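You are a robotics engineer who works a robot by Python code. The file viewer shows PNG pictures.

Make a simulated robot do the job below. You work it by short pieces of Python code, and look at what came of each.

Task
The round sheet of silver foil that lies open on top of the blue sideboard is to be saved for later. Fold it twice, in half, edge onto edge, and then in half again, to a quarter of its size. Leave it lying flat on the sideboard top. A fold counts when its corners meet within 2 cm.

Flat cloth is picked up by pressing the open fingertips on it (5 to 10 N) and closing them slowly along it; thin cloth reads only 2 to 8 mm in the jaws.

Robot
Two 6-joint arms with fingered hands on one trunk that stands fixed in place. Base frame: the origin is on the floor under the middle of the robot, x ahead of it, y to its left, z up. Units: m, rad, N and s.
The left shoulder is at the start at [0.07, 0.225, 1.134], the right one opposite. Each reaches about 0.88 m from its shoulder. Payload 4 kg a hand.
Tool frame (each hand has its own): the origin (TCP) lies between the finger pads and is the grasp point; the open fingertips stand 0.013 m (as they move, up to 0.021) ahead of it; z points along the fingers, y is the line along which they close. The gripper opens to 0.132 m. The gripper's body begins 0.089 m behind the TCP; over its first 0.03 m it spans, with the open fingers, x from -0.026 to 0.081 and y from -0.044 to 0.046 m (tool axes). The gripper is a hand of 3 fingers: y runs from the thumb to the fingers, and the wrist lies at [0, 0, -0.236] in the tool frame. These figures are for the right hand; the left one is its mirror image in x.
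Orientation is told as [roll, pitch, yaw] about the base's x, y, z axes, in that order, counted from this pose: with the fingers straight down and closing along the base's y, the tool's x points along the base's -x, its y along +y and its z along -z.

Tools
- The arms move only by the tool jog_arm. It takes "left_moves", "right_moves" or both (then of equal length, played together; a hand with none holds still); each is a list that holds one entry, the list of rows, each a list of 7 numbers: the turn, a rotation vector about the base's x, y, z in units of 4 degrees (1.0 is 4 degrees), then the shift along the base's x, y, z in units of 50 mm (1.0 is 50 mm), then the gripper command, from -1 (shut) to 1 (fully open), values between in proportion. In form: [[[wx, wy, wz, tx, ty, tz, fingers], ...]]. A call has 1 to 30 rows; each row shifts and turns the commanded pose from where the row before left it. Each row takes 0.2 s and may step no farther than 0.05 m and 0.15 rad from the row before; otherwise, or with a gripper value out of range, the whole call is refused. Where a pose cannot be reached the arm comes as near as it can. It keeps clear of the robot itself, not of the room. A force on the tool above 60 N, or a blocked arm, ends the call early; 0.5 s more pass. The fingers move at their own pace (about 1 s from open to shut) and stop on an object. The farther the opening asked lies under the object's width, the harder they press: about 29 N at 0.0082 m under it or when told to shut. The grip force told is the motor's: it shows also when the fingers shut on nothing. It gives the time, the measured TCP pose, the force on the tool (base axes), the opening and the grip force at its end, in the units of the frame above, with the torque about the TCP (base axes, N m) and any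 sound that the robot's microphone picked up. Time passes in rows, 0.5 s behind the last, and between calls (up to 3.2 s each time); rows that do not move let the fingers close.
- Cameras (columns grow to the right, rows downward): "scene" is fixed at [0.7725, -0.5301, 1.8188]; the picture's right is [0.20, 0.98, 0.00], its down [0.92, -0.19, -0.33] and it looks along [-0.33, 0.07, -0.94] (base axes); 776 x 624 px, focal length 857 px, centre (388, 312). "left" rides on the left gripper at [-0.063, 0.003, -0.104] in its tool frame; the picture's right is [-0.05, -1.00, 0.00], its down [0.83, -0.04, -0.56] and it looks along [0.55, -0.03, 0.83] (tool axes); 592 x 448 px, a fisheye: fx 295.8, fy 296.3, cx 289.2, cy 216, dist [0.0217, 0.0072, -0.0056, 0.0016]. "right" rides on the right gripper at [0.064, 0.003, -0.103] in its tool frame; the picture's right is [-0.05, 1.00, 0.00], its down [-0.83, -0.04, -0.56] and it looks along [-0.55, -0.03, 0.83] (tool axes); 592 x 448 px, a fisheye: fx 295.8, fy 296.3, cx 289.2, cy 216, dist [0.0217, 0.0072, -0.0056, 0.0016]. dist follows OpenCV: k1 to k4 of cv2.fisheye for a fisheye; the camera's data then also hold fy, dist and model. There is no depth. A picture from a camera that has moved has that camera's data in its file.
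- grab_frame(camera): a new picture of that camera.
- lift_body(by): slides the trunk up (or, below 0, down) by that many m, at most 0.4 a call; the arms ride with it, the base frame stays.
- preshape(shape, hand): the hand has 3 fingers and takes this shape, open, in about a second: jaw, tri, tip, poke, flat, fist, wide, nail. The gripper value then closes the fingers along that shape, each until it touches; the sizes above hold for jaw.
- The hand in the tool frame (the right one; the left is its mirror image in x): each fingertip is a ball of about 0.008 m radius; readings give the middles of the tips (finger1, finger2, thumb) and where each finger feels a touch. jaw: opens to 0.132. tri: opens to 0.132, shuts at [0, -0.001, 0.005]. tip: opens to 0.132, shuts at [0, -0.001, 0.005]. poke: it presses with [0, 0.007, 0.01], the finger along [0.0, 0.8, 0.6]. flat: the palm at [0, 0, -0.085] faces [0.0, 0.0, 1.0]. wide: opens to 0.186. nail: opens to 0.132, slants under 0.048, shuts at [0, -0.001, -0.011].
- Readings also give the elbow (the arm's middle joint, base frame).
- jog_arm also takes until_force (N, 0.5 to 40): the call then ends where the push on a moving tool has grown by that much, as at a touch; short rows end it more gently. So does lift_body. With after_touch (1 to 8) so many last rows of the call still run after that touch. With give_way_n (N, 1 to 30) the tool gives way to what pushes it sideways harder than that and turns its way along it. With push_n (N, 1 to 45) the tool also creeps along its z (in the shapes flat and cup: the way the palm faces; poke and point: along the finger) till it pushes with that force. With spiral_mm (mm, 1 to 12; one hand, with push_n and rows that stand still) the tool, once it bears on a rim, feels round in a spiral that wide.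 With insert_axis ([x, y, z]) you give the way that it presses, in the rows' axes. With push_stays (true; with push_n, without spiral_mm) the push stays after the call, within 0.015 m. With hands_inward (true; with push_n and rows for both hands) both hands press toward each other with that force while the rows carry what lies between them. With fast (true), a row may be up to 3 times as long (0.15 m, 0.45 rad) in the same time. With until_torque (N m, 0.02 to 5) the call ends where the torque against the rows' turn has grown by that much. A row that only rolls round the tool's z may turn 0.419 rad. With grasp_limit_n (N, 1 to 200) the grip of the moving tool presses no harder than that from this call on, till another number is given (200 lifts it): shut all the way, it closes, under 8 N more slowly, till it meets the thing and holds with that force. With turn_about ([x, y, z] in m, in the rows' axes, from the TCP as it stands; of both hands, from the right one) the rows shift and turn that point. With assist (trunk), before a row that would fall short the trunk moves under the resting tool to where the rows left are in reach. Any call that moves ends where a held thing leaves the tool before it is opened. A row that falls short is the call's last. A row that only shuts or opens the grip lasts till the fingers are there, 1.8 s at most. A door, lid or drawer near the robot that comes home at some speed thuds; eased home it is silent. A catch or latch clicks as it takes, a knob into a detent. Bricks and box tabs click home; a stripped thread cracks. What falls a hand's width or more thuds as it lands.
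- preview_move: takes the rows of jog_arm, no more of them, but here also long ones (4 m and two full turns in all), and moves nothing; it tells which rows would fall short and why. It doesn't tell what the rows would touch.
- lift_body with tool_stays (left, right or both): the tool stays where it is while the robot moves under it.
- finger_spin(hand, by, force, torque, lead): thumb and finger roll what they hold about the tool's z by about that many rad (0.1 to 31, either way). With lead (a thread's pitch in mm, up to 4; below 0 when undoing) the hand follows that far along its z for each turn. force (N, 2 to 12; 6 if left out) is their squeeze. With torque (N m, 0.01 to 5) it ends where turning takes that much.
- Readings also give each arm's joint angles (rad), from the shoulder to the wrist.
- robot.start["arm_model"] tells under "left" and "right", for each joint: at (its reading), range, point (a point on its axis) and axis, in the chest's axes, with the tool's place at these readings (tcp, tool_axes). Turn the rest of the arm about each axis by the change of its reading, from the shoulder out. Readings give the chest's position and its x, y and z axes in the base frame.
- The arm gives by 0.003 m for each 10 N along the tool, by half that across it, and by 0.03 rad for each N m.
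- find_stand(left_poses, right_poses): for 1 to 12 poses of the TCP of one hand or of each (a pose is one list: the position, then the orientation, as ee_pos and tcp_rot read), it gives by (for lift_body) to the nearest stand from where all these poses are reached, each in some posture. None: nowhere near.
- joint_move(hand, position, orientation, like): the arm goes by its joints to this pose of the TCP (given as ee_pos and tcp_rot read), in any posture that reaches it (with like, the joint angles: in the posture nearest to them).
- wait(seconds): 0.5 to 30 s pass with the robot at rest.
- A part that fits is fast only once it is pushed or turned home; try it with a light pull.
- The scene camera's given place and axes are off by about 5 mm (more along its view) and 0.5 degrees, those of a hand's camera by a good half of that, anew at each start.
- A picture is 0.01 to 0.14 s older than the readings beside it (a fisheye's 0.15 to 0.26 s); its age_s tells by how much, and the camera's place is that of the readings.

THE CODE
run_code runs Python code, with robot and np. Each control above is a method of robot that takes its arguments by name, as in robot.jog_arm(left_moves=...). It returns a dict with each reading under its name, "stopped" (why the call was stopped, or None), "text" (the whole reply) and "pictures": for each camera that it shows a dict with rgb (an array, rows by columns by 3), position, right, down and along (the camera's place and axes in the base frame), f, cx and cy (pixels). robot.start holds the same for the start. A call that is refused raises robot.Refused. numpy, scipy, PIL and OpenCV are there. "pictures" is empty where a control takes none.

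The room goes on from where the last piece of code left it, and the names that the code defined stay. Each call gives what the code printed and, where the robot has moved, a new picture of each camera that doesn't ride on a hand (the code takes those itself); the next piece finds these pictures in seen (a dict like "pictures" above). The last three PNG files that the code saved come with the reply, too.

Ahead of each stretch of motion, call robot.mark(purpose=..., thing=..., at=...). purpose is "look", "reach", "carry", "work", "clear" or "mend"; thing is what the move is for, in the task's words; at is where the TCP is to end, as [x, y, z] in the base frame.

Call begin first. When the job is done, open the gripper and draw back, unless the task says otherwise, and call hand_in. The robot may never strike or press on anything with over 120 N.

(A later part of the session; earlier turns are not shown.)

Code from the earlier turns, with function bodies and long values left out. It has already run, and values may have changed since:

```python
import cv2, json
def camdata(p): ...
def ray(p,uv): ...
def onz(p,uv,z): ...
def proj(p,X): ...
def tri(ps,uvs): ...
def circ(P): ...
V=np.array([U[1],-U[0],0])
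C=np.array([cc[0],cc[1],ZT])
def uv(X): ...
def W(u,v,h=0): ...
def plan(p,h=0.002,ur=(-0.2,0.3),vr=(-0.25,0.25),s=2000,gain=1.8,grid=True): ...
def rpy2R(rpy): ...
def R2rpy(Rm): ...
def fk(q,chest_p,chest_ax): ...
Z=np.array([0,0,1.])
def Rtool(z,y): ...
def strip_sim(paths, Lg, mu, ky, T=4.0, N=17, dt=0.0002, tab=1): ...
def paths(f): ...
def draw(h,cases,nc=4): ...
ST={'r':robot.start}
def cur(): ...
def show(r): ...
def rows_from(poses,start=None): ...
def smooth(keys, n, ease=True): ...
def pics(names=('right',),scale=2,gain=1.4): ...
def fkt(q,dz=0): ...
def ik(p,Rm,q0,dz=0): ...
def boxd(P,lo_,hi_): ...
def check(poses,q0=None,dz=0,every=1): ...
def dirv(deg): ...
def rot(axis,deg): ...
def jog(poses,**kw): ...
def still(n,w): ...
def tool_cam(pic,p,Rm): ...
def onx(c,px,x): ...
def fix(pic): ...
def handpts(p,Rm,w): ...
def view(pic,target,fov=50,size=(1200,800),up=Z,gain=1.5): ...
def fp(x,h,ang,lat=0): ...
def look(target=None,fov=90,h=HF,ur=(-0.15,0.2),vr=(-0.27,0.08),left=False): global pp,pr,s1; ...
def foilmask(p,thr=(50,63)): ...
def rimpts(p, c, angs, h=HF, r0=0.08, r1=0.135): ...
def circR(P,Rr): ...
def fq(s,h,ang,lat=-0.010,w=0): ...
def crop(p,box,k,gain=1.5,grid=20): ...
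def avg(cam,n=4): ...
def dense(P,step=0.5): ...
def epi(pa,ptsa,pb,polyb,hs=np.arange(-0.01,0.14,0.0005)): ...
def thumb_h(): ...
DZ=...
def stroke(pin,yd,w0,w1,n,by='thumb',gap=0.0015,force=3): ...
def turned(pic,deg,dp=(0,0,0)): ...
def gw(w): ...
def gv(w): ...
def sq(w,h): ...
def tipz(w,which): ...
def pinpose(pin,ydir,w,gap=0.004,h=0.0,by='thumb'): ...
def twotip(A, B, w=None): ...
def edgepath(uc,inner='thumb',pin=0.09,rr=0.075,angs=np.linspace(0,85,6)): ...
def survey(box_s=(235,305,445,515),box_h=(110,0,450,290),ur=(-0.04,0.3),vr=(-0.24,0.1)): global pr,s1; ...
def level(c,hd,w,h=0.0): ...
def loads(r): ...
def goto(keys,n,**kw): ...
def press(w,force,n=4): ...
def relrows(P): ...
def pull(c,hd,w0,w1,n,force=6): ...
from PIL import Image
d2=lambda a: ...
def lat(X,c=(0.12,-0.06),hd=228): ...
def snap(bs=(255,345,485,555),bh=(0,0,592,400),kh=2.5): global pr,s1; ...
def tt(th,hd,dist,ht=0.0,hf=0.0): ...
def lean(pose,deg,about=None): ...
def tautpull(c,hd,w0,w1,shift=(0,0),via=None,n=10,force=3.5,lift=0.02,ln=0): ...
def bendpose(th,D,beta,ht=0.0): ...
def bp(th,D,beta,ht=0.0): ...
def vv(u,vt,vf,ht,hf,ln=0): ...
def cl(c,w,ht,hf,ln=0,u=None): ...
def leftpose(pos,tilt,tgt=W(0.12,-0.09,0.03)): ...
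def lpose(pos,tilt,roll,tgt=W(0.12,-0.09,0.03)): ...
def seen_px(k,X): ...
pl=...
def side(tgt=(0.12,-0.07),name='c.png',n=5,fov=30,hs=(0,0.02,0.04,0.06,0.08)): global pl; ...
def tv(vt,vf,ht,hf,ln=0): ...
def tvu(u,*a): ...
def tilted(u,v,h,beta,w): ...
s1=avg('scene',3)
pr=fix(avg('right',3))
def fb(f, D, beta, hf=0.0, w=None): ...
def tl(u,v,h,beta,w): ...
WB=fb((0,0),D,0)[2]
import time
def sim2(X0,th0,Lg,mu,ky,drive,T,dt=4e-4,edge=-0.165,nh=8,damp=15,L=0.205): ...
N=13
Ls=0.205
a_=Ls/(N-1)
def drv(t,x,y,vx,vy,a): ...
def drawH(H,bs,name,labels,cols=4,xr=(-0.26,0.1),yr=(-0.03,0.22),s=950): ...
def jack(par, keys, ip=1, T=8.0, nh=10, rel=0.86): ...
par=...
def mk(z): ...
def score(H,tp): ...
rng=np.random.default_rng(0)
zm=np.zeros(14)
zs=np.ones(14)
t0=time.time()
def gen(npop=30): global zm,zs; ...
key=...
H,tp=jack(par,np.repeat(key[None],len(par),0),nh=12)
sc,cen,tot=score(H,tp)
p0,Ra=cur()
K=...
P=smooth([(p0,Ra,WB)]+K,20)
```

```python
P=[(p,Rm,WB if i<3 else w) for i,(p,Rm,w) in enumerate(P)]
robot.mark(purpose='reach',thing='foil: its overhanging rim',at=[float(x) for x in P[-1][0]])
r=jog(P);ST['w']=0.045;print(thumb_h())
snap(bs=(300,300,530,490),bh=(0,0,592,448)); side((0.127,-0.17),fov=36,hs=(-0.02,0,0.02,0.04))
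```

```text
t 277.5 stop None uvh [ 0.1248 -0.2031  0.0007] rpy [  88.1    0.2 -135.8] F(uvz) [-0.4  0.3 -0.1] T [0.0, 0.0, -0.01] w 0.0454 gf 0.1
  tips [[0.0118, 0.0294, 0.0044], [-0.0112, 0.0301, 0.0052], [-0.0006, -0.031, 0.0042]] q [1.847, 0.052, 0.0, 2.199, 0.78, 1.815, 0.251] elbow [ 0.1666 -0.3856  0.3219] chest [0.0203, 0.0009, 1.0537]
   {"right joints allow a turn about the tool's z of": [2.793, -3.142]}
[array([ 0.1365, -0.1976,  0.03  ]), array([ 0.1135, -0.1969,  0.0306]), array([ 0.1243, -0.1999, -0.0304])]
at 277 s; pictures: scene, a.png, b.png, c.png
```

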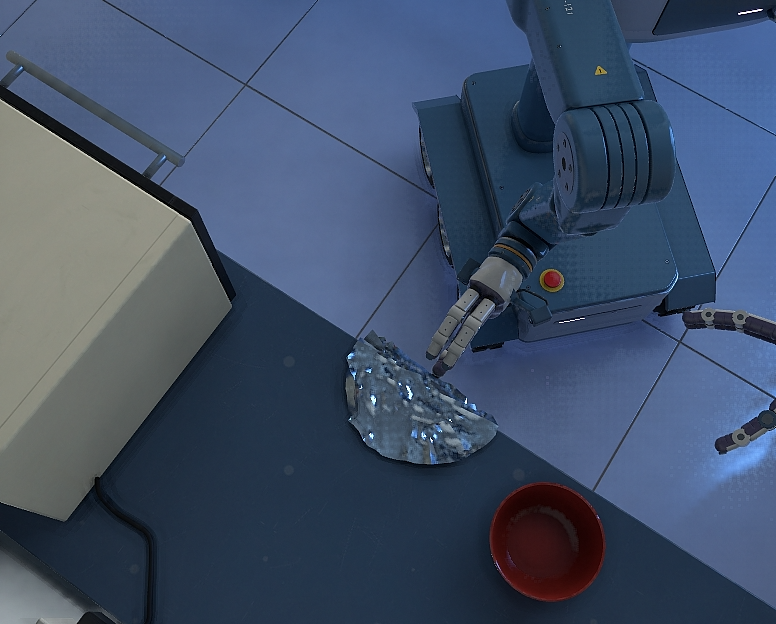

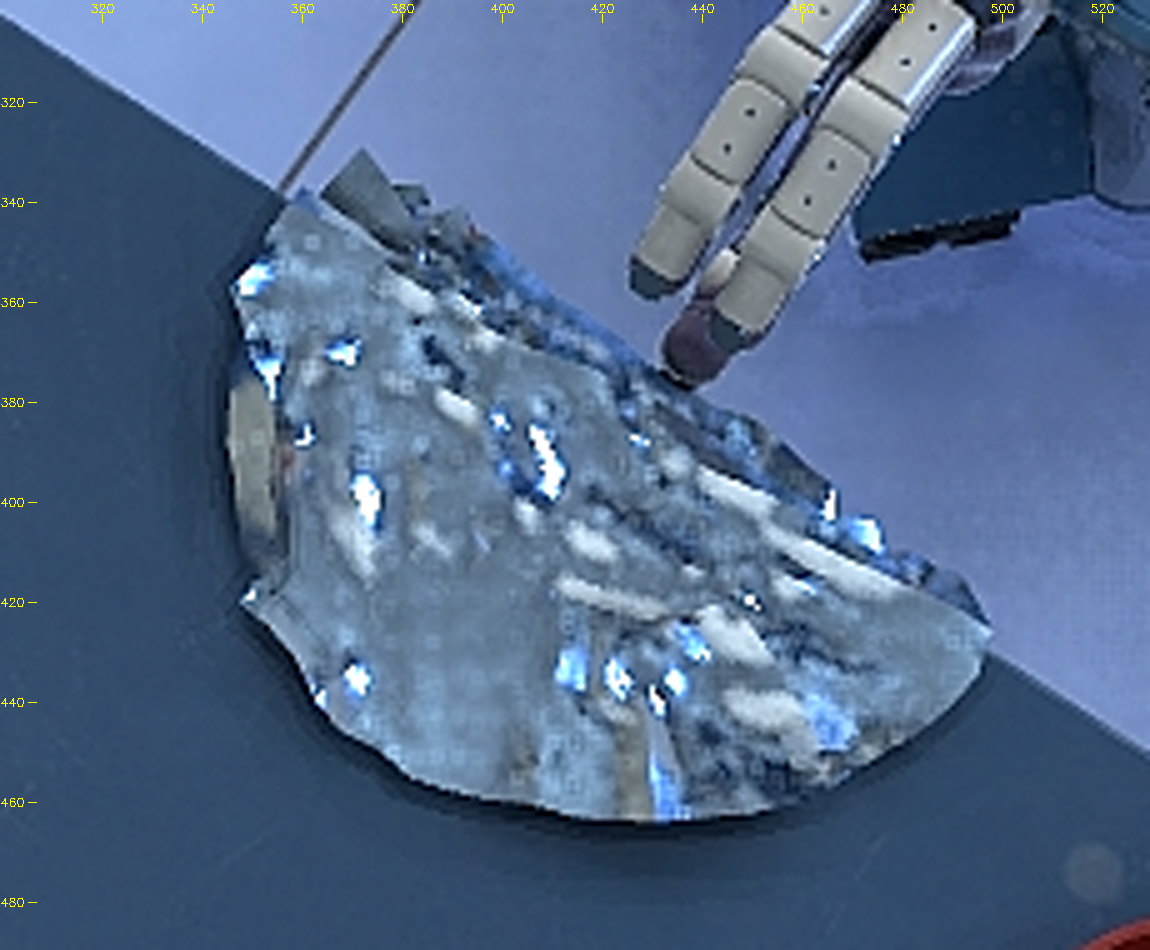

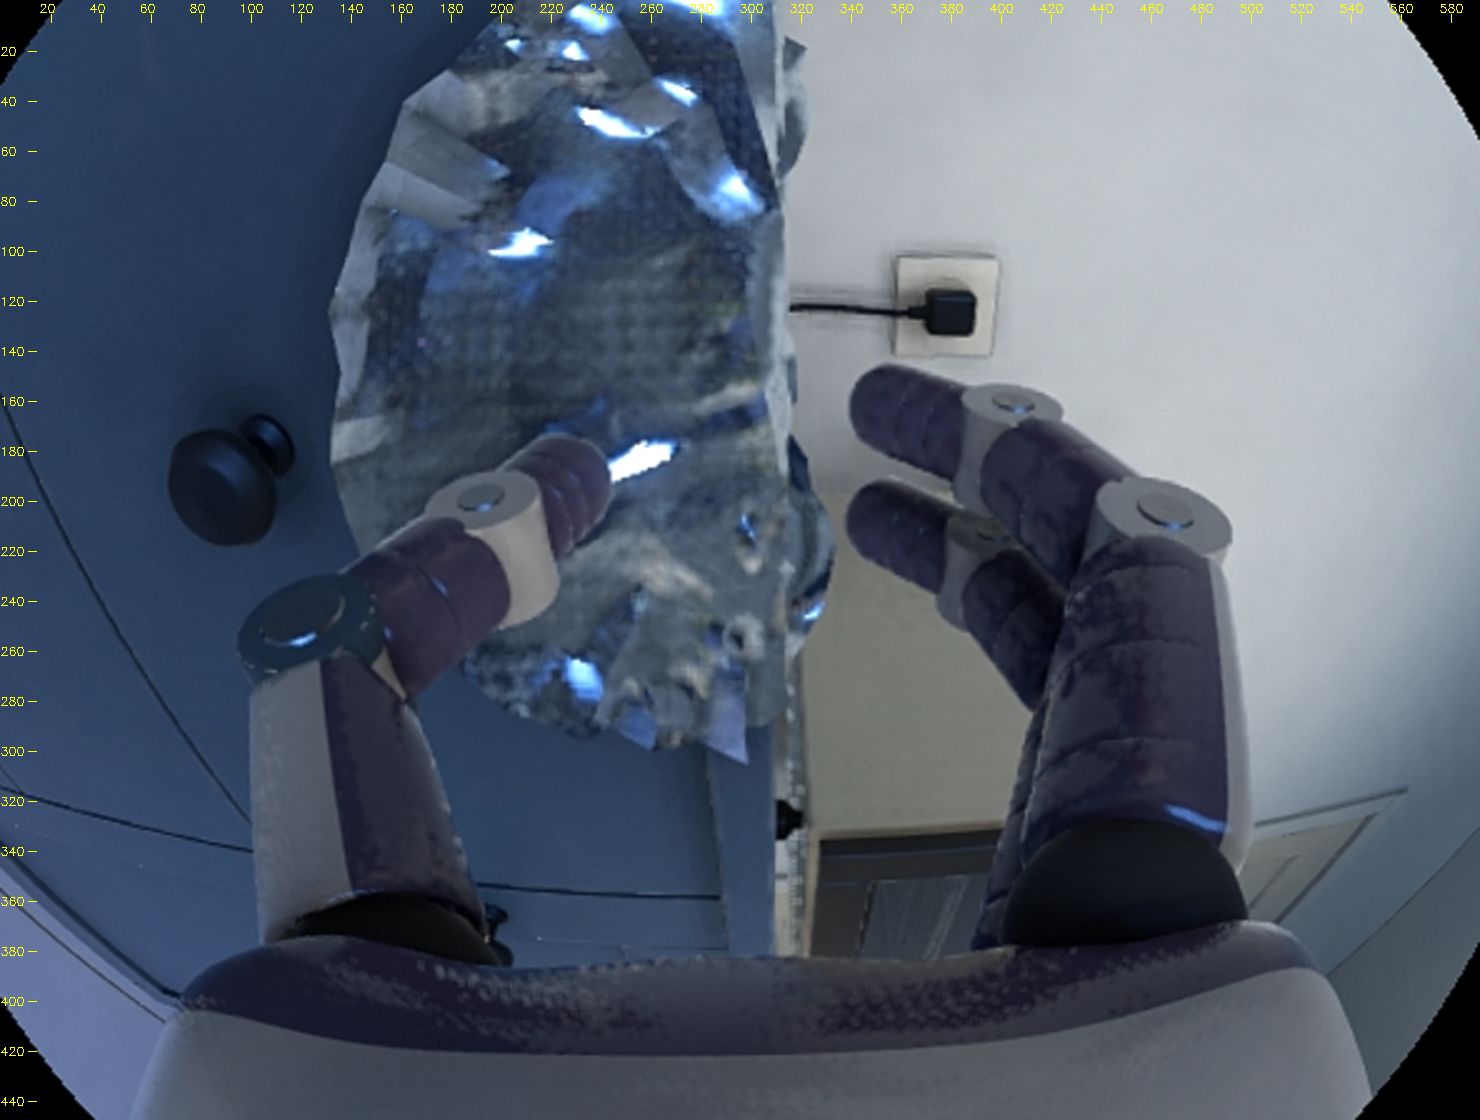

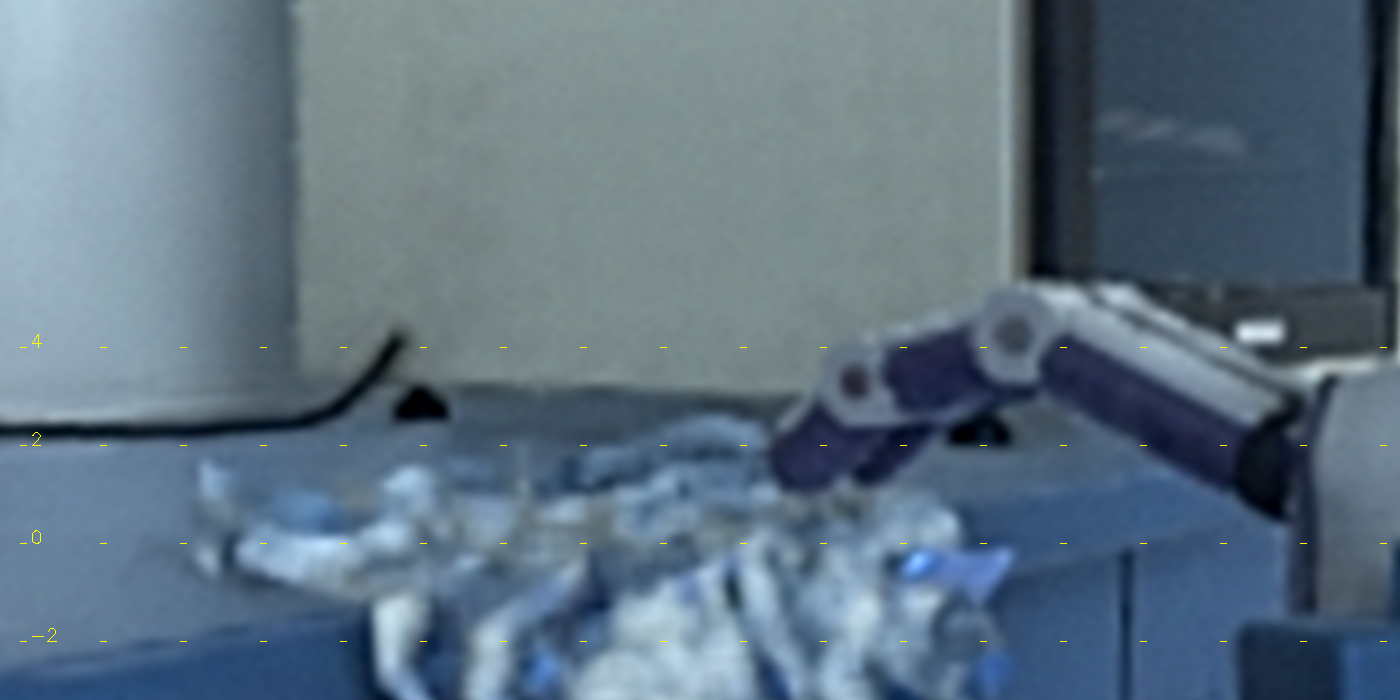

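```python
def side2(T,name='c.png',n=5,fov=36,Wd=1300,Hd=1000,u=0.127,vs=np.arange(-0.26,0.041,0.02),hs=np.arange(-0.13,0.231,0.02),gain=1.9):
    global pl
    pl=avg('left',n);c=np.array(pl['position']);T=W(*T);d=T-c;dist=np.linalg.norm(d);d/=dist
    e1=np.cross(d,Z);e1/=np.linalg.norm(e1);e2=np.cross(d,e1);f=Wd/2/np.tan(np.radians(fov/2))
    xs,ys=np.meshgrid((np.arange(Wd)-Wd/2)/f,(np.arange(Hd)-Hd/2)/f)
    q=proj(pl,c+dist*(d+xs.reshape(-1,1)*e1+ys.reshape(-1,1)*e2)).astype(np.float32)
    g=pl['rgb'].astype(np.float32);g=g+1.0*(g-cv2.GaussianBlur(g,(0,0),1.0))
    im=np.clip(cv2.remap(g*gain,q[:,0].reshape(Hd,Wd),q[:,1].reshape(Hd,Wd),cv2.INTER_LANCZOS4),0,255).astype(np.uint8)
    P=lambda X:(int(Wd/2+f*((X-c)@e1)/((X-c)@d)),int(Hd/2+f*((X-c)@e2)/((X-c)@d)))
    for h in hs:
        for v in vs: cv2.circle(im,P(W(u,v,h)),2,(255,255,0),-1)
        x,y=P(W(u,-0.1,h));cv2.putText(im,'h%d'%round(h*100),(x+4,y-4),0,0.45,(255,255,0),1)
    for v in vs:
        x,y=P(W(u,v,0.01));cv2.putText(im,'%d'%round(v*100),(x-12,y+18),0,0.45,(255,120,0),1)
    ST['sv']=lambda x,y:(c,(d+(x-Wd/2)/f*e1+(y-Hd/2)/f*e2))
    Image.fromarray(im).save(name)
side2((0.127,-0.17,-0.04))
for px in [(132,125),(133,182),(140,150)]:
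    out=[]
    for v in (-0.185,-0.195,-0.205,-0.215):
        c=np.array(pr['position']);d=ray(pr,np.array([px],float))[0];t=(v-(c-C)@V)/(d@V);X=uv(c+t*d)[0]
        out.append((np.round(X,3).tolist(),round(float(np.hypot(X[1]+0.165,X[2]-0.01)),3)))
    print(px,out)
Image.fromarray(plan(s1,-0.075,(-0.02,0.28),(-0.28,0.02),3500,1.5)).save('a.png')
```

```text
(132, 125) [([0.157, -0.185, -0.072], 0.085), ([0.16, -0.195, -0.066], 0.082), ([0.162, -0.205, -0.06], 0.08), ([0.165, -0.215, -0.053], 0.08)]
(133, 182) [([0.128, -0.185, -0.081], 0.094), ([0.133, -0.195, -0.074], 0.089), ([0.138, -0.205, -0.067], 0.087), ([0.143, -0.215, -0.06], 0.086)]
(140, 150) [([0.145, -0.185, -0.072], 0.084), ([0.148, -0.195, -0.065], 0.081), ([0.152, -0.205, -0.059], 0.08), ([0.155, -0.215, -0.052], 0.08)]
at 277 s; pictures: c.png, a.png
```

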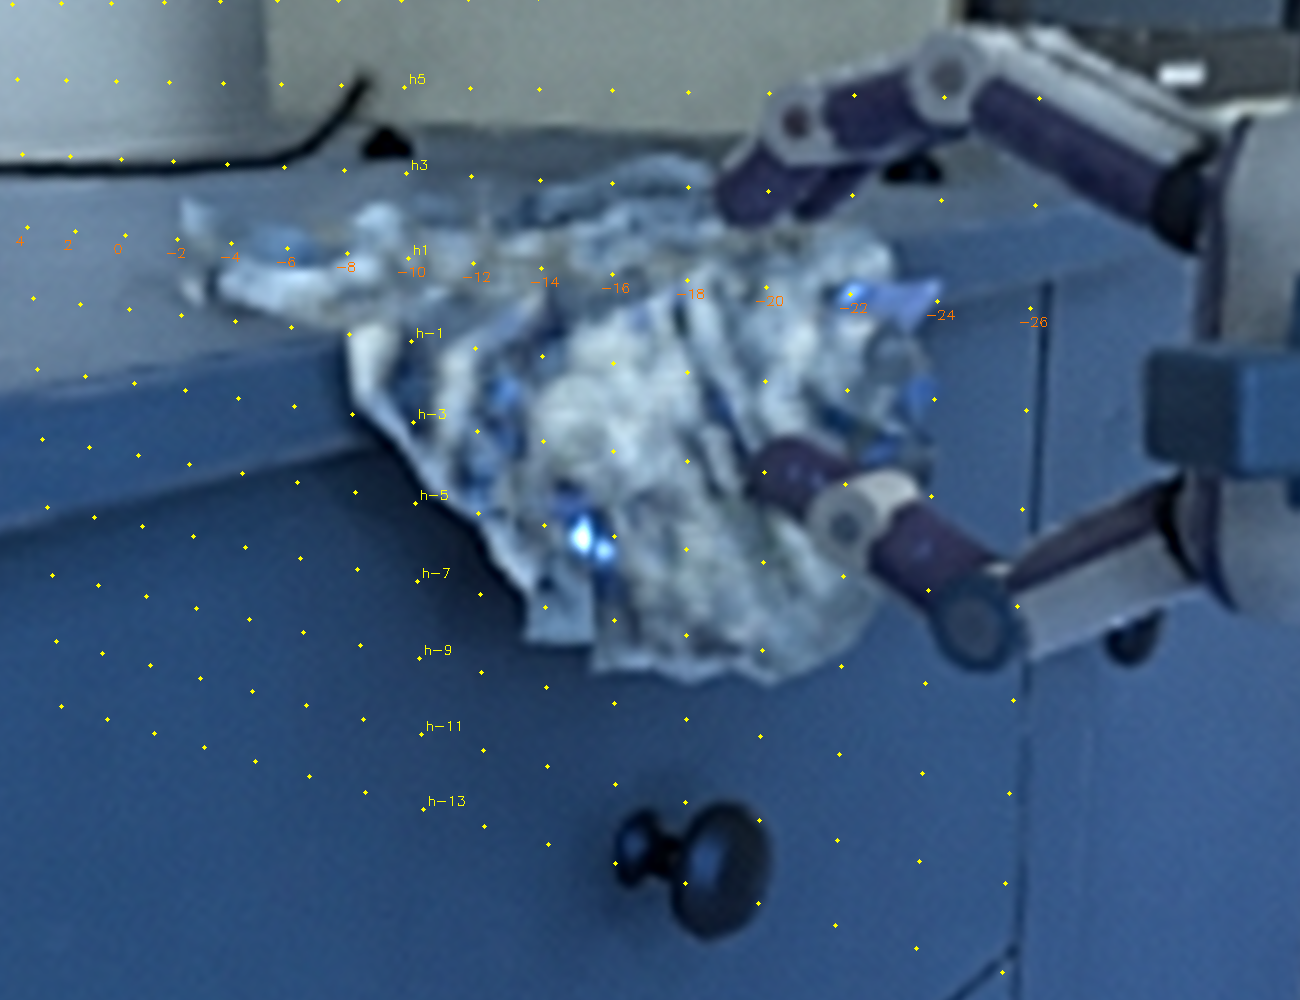

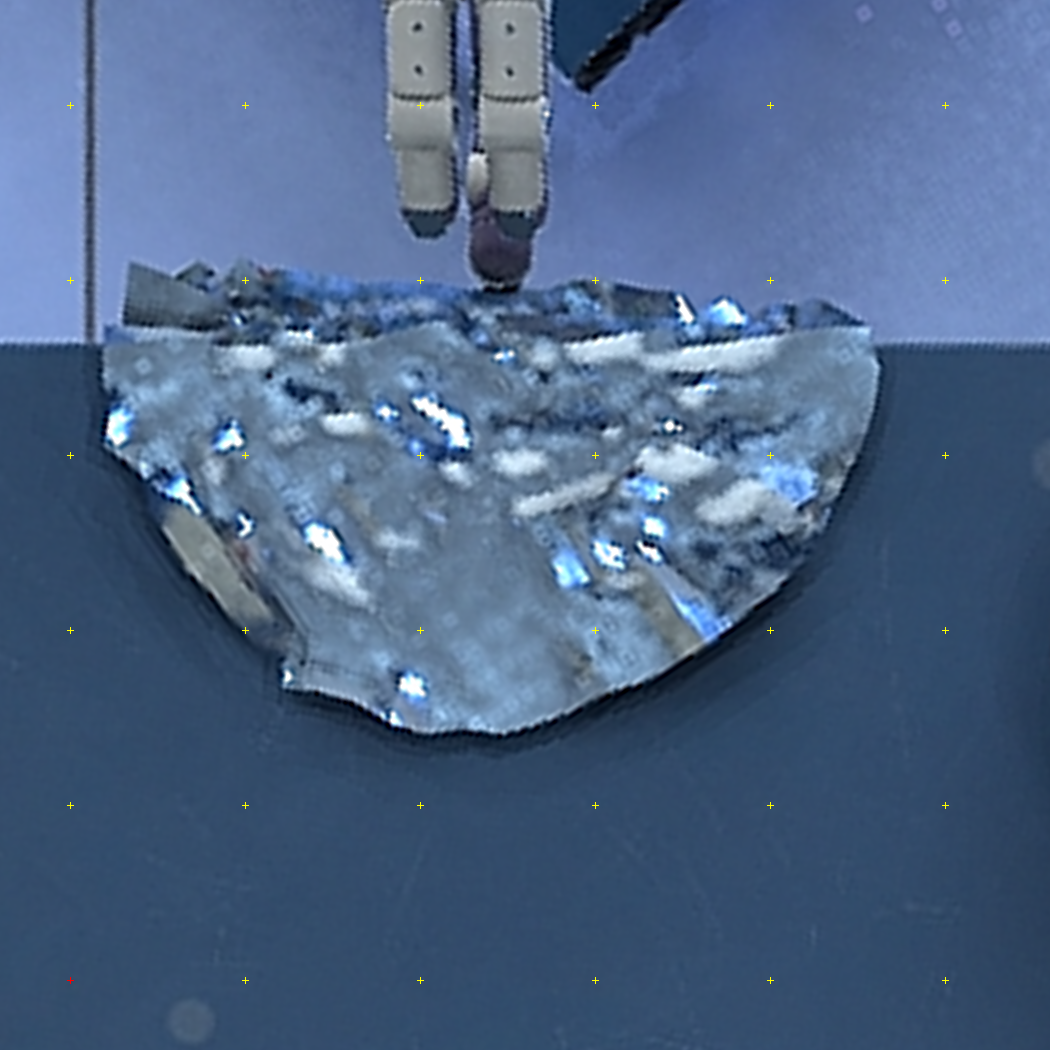

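```python
def th(u,v,h,beta,w):
    p,Rm,_=tl(u,v,h,beta,w);return (p-Rm@np.array([0,-w/2-0.009,0.004]),Rm,w)
p0,Ra=cur();u0=0.129
K=[th(0.126,-0.221,-0.052,90,0.045),th(0.128,-0.226,-0.078,92,0.045),th(0.130,-0.210,-0.092,94,0.045),th(0.131,-0.186,-0.088,95,0.045),th(0.131,-0.182,-0.078,95,0.045)]
K2=[th(0.131,-0.188,-0.068,95,0.045),th(0.130,-0.205,-0.056,95,0.045),th(u0,-0.222,-0.040,95,0.036),th(u0,-0.232,-0.022,95,0.018)]
P=smooth([(p0,Ra,0.045)]+K+K2,20)
for p,Rm,w in P: print(np.round(uv(p+Rm@np.array([0,-w/2-0.009,0.004]))[0],3),round(w,3))
print(robot.preview_move(right_moves=[rows_from(P)])['text'])
check(P,dz=DZ,every=4);
```

```text
[ 0.125 -0.205 -0.034] 0.045
[ 0.125 -0.21  -0.038] 0.045
[ 0.125 -0.215 -0.043] 0.045
[ 0.126 -0.22  -0.049] 0.045
[ 0.126 -0.222 -0.056] 0.045
[ 0.127 -0.225 -0.066] 0.045
[ 0.128 -0.226 -0.076] 0.045
[ 0.129 -0.221 -0.086] 0.045
[ 0.13  -0.21  -0.092] 0.045
[ 0.131 -0.198 -0.091] 0.045
[ 0.131 -0.187 -0.088] 0.045
[ 0.131 -0.182 -0.079] 0.045
[ 0.131 -0.187 -0.069] 0.045
[ 0.131 -0.195 -0.062] 0.045
[ 0.13  -0.203 -0.057] 0.045
[ 0.13  -0.211 -0.051] 0.042
[ 0.129 -0.218 -0.044] 0.038
[ 0.129 -0.224 -0.038] 0.033
[ 0.129 -0.228 -0.029] 0.025
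[ 0.129 -0.232 -0.022] 0.018
every row is in reach
right fingertips at the last pose, as now bent (base frame): [[0.476, -0.369, 0.816], [0.458, -0.386, 0.816], [0.47, -0.38, 0.755]]
0 [ 0.1249 -0.2078 -0.0022] [1.83 0.03 2.2  0.8  1.82 0.27] err 0.0 0.0 elb [ 0.19 -0.38  0.31] wr [ 0.13 -0.44  0.  ] oven 0.307
4 [ 0.1265 -0.2266 -0.0248] [ 1.72 -0.05  2.14  0.89  1.86  0.34] err 0.0 0.0 elb [ 0.21 -0.39  0.27] wr [ 0.13 -0.46 -0.03] oven 0.32
8 [ 0.13   -0.2165 -0.0608] [ 1.57 -0.01  1.95  0.87  1.91  0.3 ] err 0.0 0.0 elb [ 0.2  -0.39  0.23] wr [ 0.13 -0.45 -0.08] oven 0.323
12 [ 0.131  -0.1937 -0.0381] [1.64 0.06 1.97 0.79 1.92 0.25] err 0.0 0.0 elb [ 0.18 -0.37  0.25] wr [ 0.13 -0.43 -0.06] oven 0.308
16 [ 0.1292 -0.2241 -0.0167] [ 1.69 -0.04  2.1   0.91  1.93  0.34] err 0.0 0.0 elb [ 0.21 -0.39  0.26] wr [ 0.13 -0.46 -0.04] oven 0.321
19 [ 0.129  -0.2376 -0.0044] [ 1.72 -0.1   2.15  0.97  1.92  0.38] err 0.0 0.0 elb [ 0.22 -0.4   0.27] wr [ 0.13 -0.47 -0.02] oven 0.328
at 277 s; pictures: scene
```

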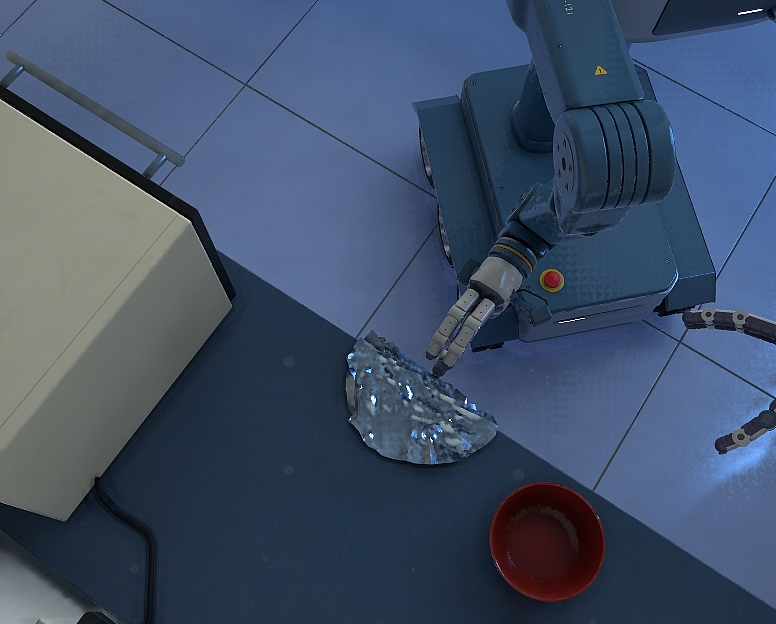

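```python
robot.mark(purpose='reach',thing='foil: the bottom rim of its hanging half',at=[float(x) for x in P[11][0]])
r=jog(P[:12],until_force=None) if False else jog(P[:12]);print(thumb_h())
snap(bs=(300,300,530,490),bh=(0,0,592,448)); side2((0.127,-0.17,-0.04))
```

```text
t 280.2 stop None uvh [ 0.1306 -0.1901 -0.0477] rpy [  94.9    0.  -135.6] F(uvz) [-0.1  0.8 -0.5] T [0.02, -0.01, 0.01] w 0.0454 gf 0.0
  tips [[0.0118, 0.0294, 0.0044], [-0.0112, 0.0301, 0.0052], [-0.0006, -0.031, 0.0042]] q [1.62, 0.063, 0.0, 1.941, 0.784, 1.906, 0.236] elbow [ 0.1679 -0.3808  0.2482] chest [0.02, 0.0012, 1.0537]
   {"right joints allow a turn about the tool's z of": [2.793, -3.142]}
[array([ 0.1423, -0.1882, -0.018 ]), array([ 0.1193, -0.1875, -0.0173]), array([ 0.1299, -0.1832, -0.0782])]
at 280 s; pictures: scene, a.png, b.png, c.png
```

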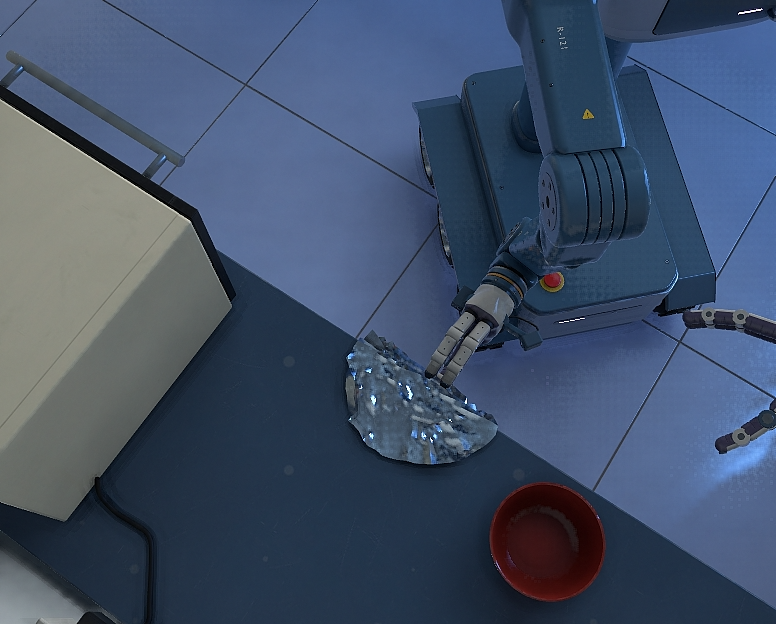

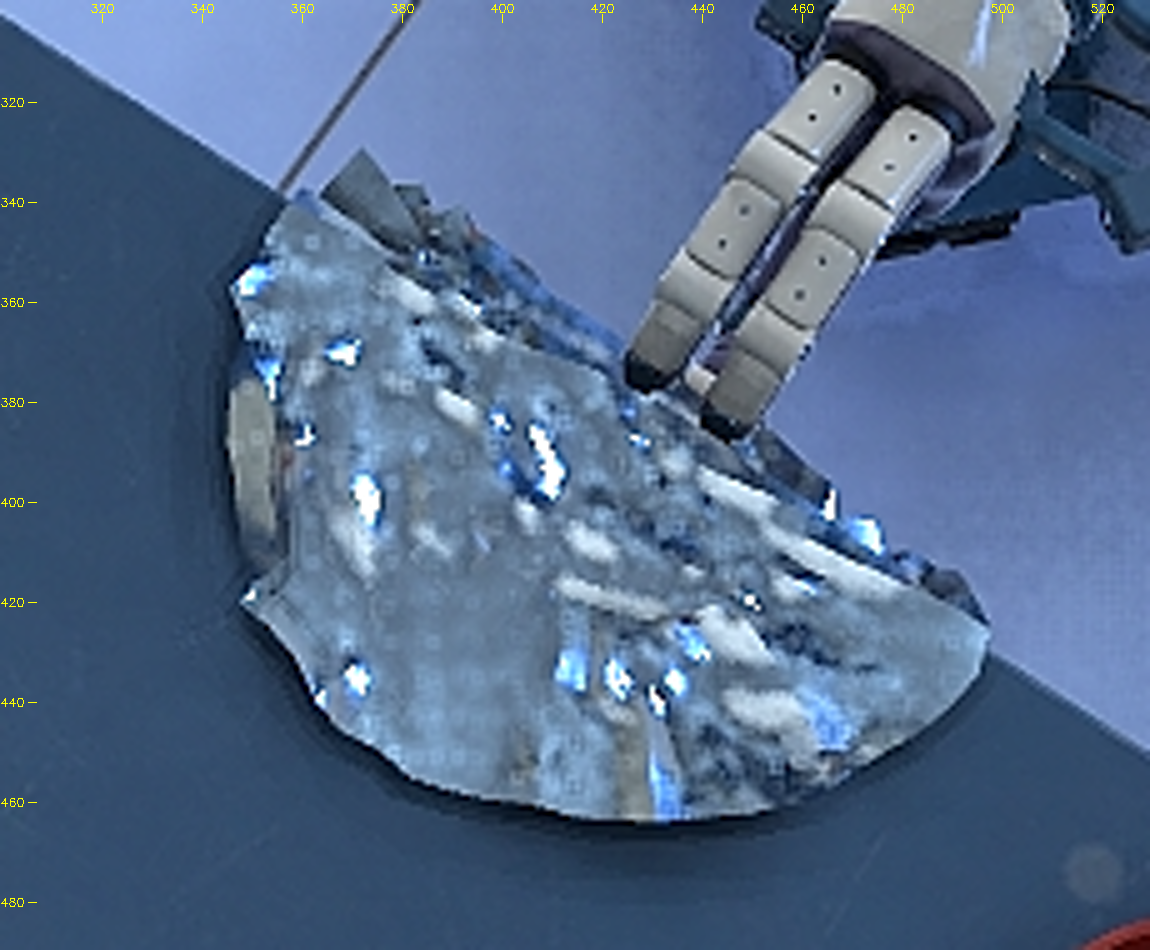

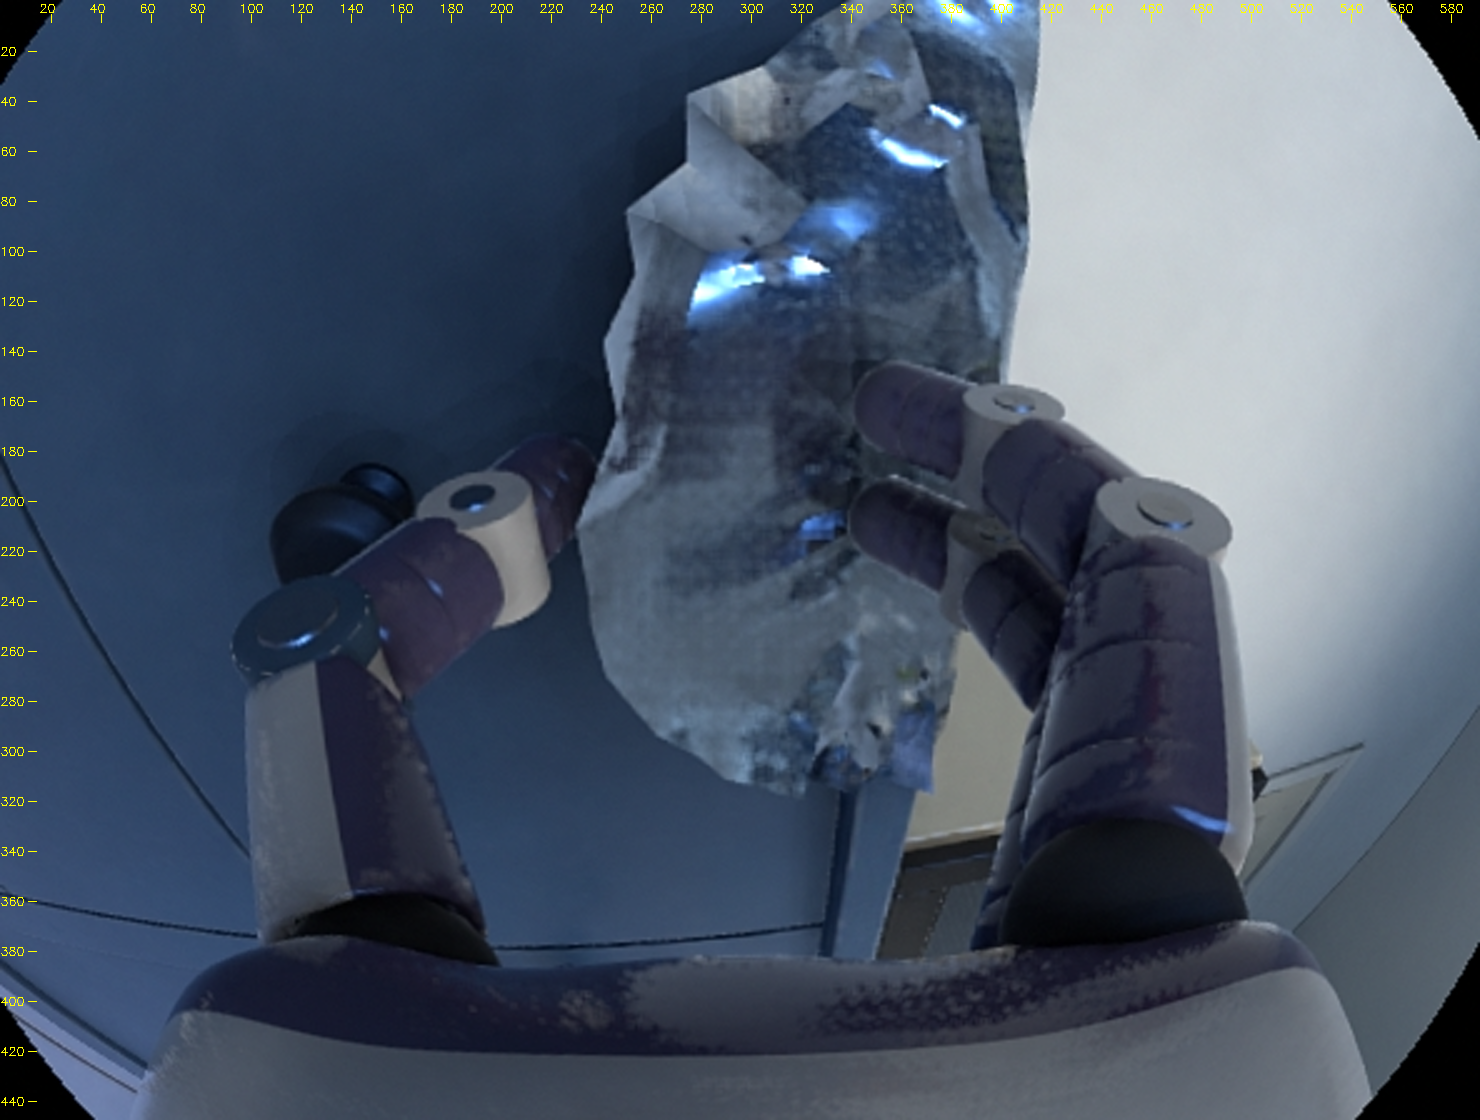

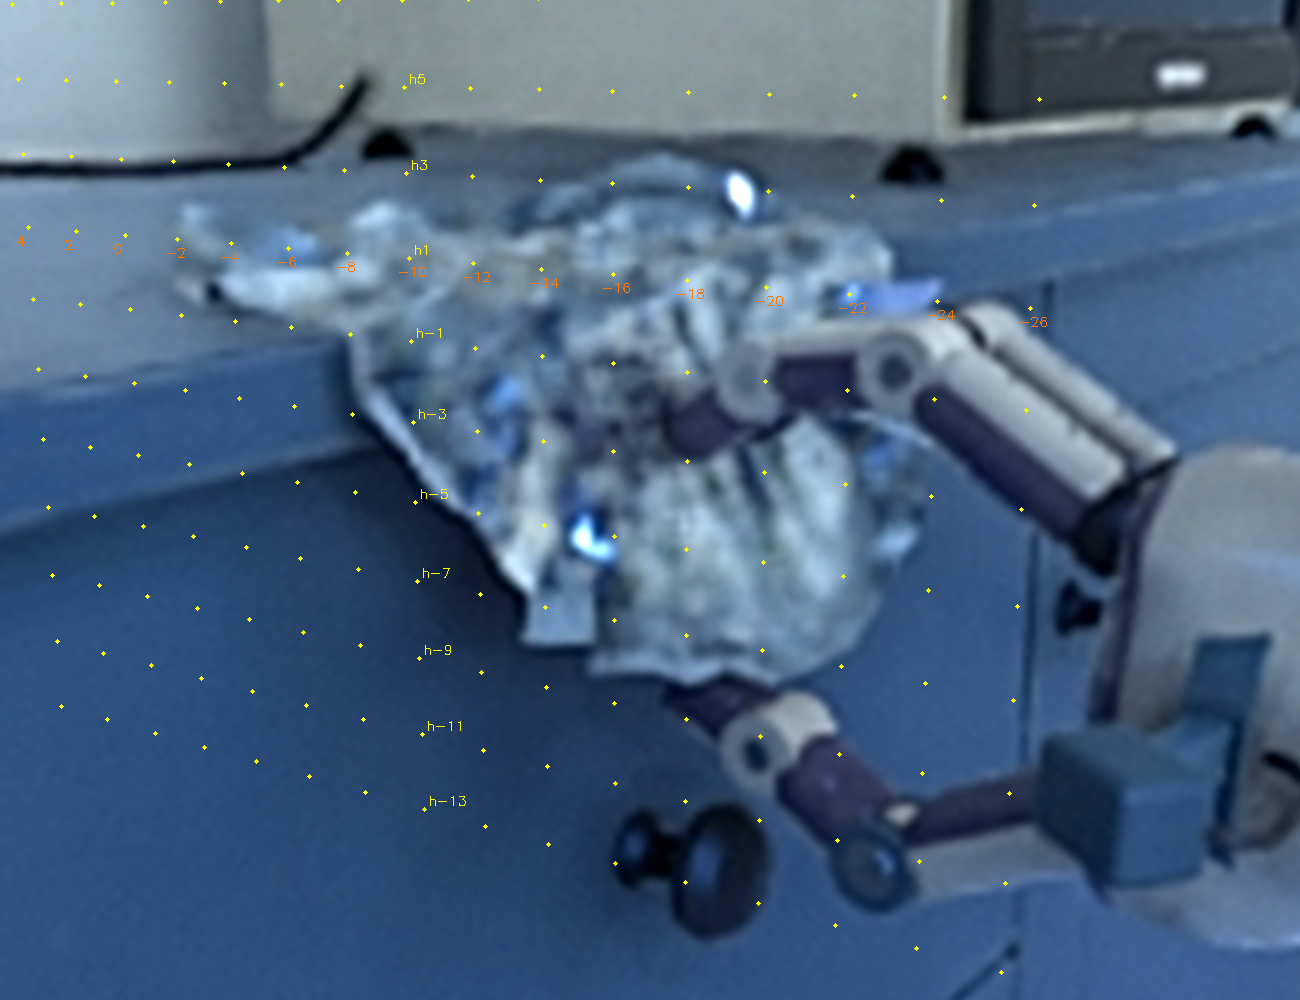

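```python
p0,Ra=cur()
K=[th(0.130,-0.179,-0.071,95,0.045),th(0.130,-0.184,-0.062,95,0.045),th(0.130,-0.201,-0.051,95,0.045),th(u0,-0.217,-0.036,95,0.034),th(u0,-0.227,-0.018,95,0.016)]
P=smooth([(p0,Ra,0.045)]+K,11)
robot.mark(purpose='reach',thing='foil: swing its hanging rim up into the jaws',at=[float(x) for x in P[-1][0]])
r=jog(P,grasp_limit_n=2);ST['w']=0.016;print(thumb_h())
snap(bs=(300,300,530,490),bh=(0,0,592,448)); side2((0.127,-0.17,-0.01))
```

```text
t 283.0 stop None uvh [ 0.1302 -0.231  -0.0028] rpy [  95.3    0.1 -135.3] F(uvz) [0.4 0.3 0. ] T [0.01, -0.02, 0.01] w 0.0204 gf 2.1
  tips [[0.0121, 0.017, 0.0049], [-0.0125, 0.0171, 0.0049], [-0.0001, -0.0181, 0.0037]] q [1.728, -0.075, 0.0, 2.149, 0.944, 1.929, 0.363] elbow [ 0.1974 -0.4133  0.2856] chest [0.0203, 0.001, 1.0537]
   {"right joints allow a turn about the tool's z of": [2.618, -3.316]}
[array([ 0.1423, -0.2277,  0.0146]), array([ 0.1177, -0.2277,  0.0147]), array([ 0.1302, -0.2257, -0.0205])]
at 283 s; pictures: scene, a.png, b.png, c.png
```

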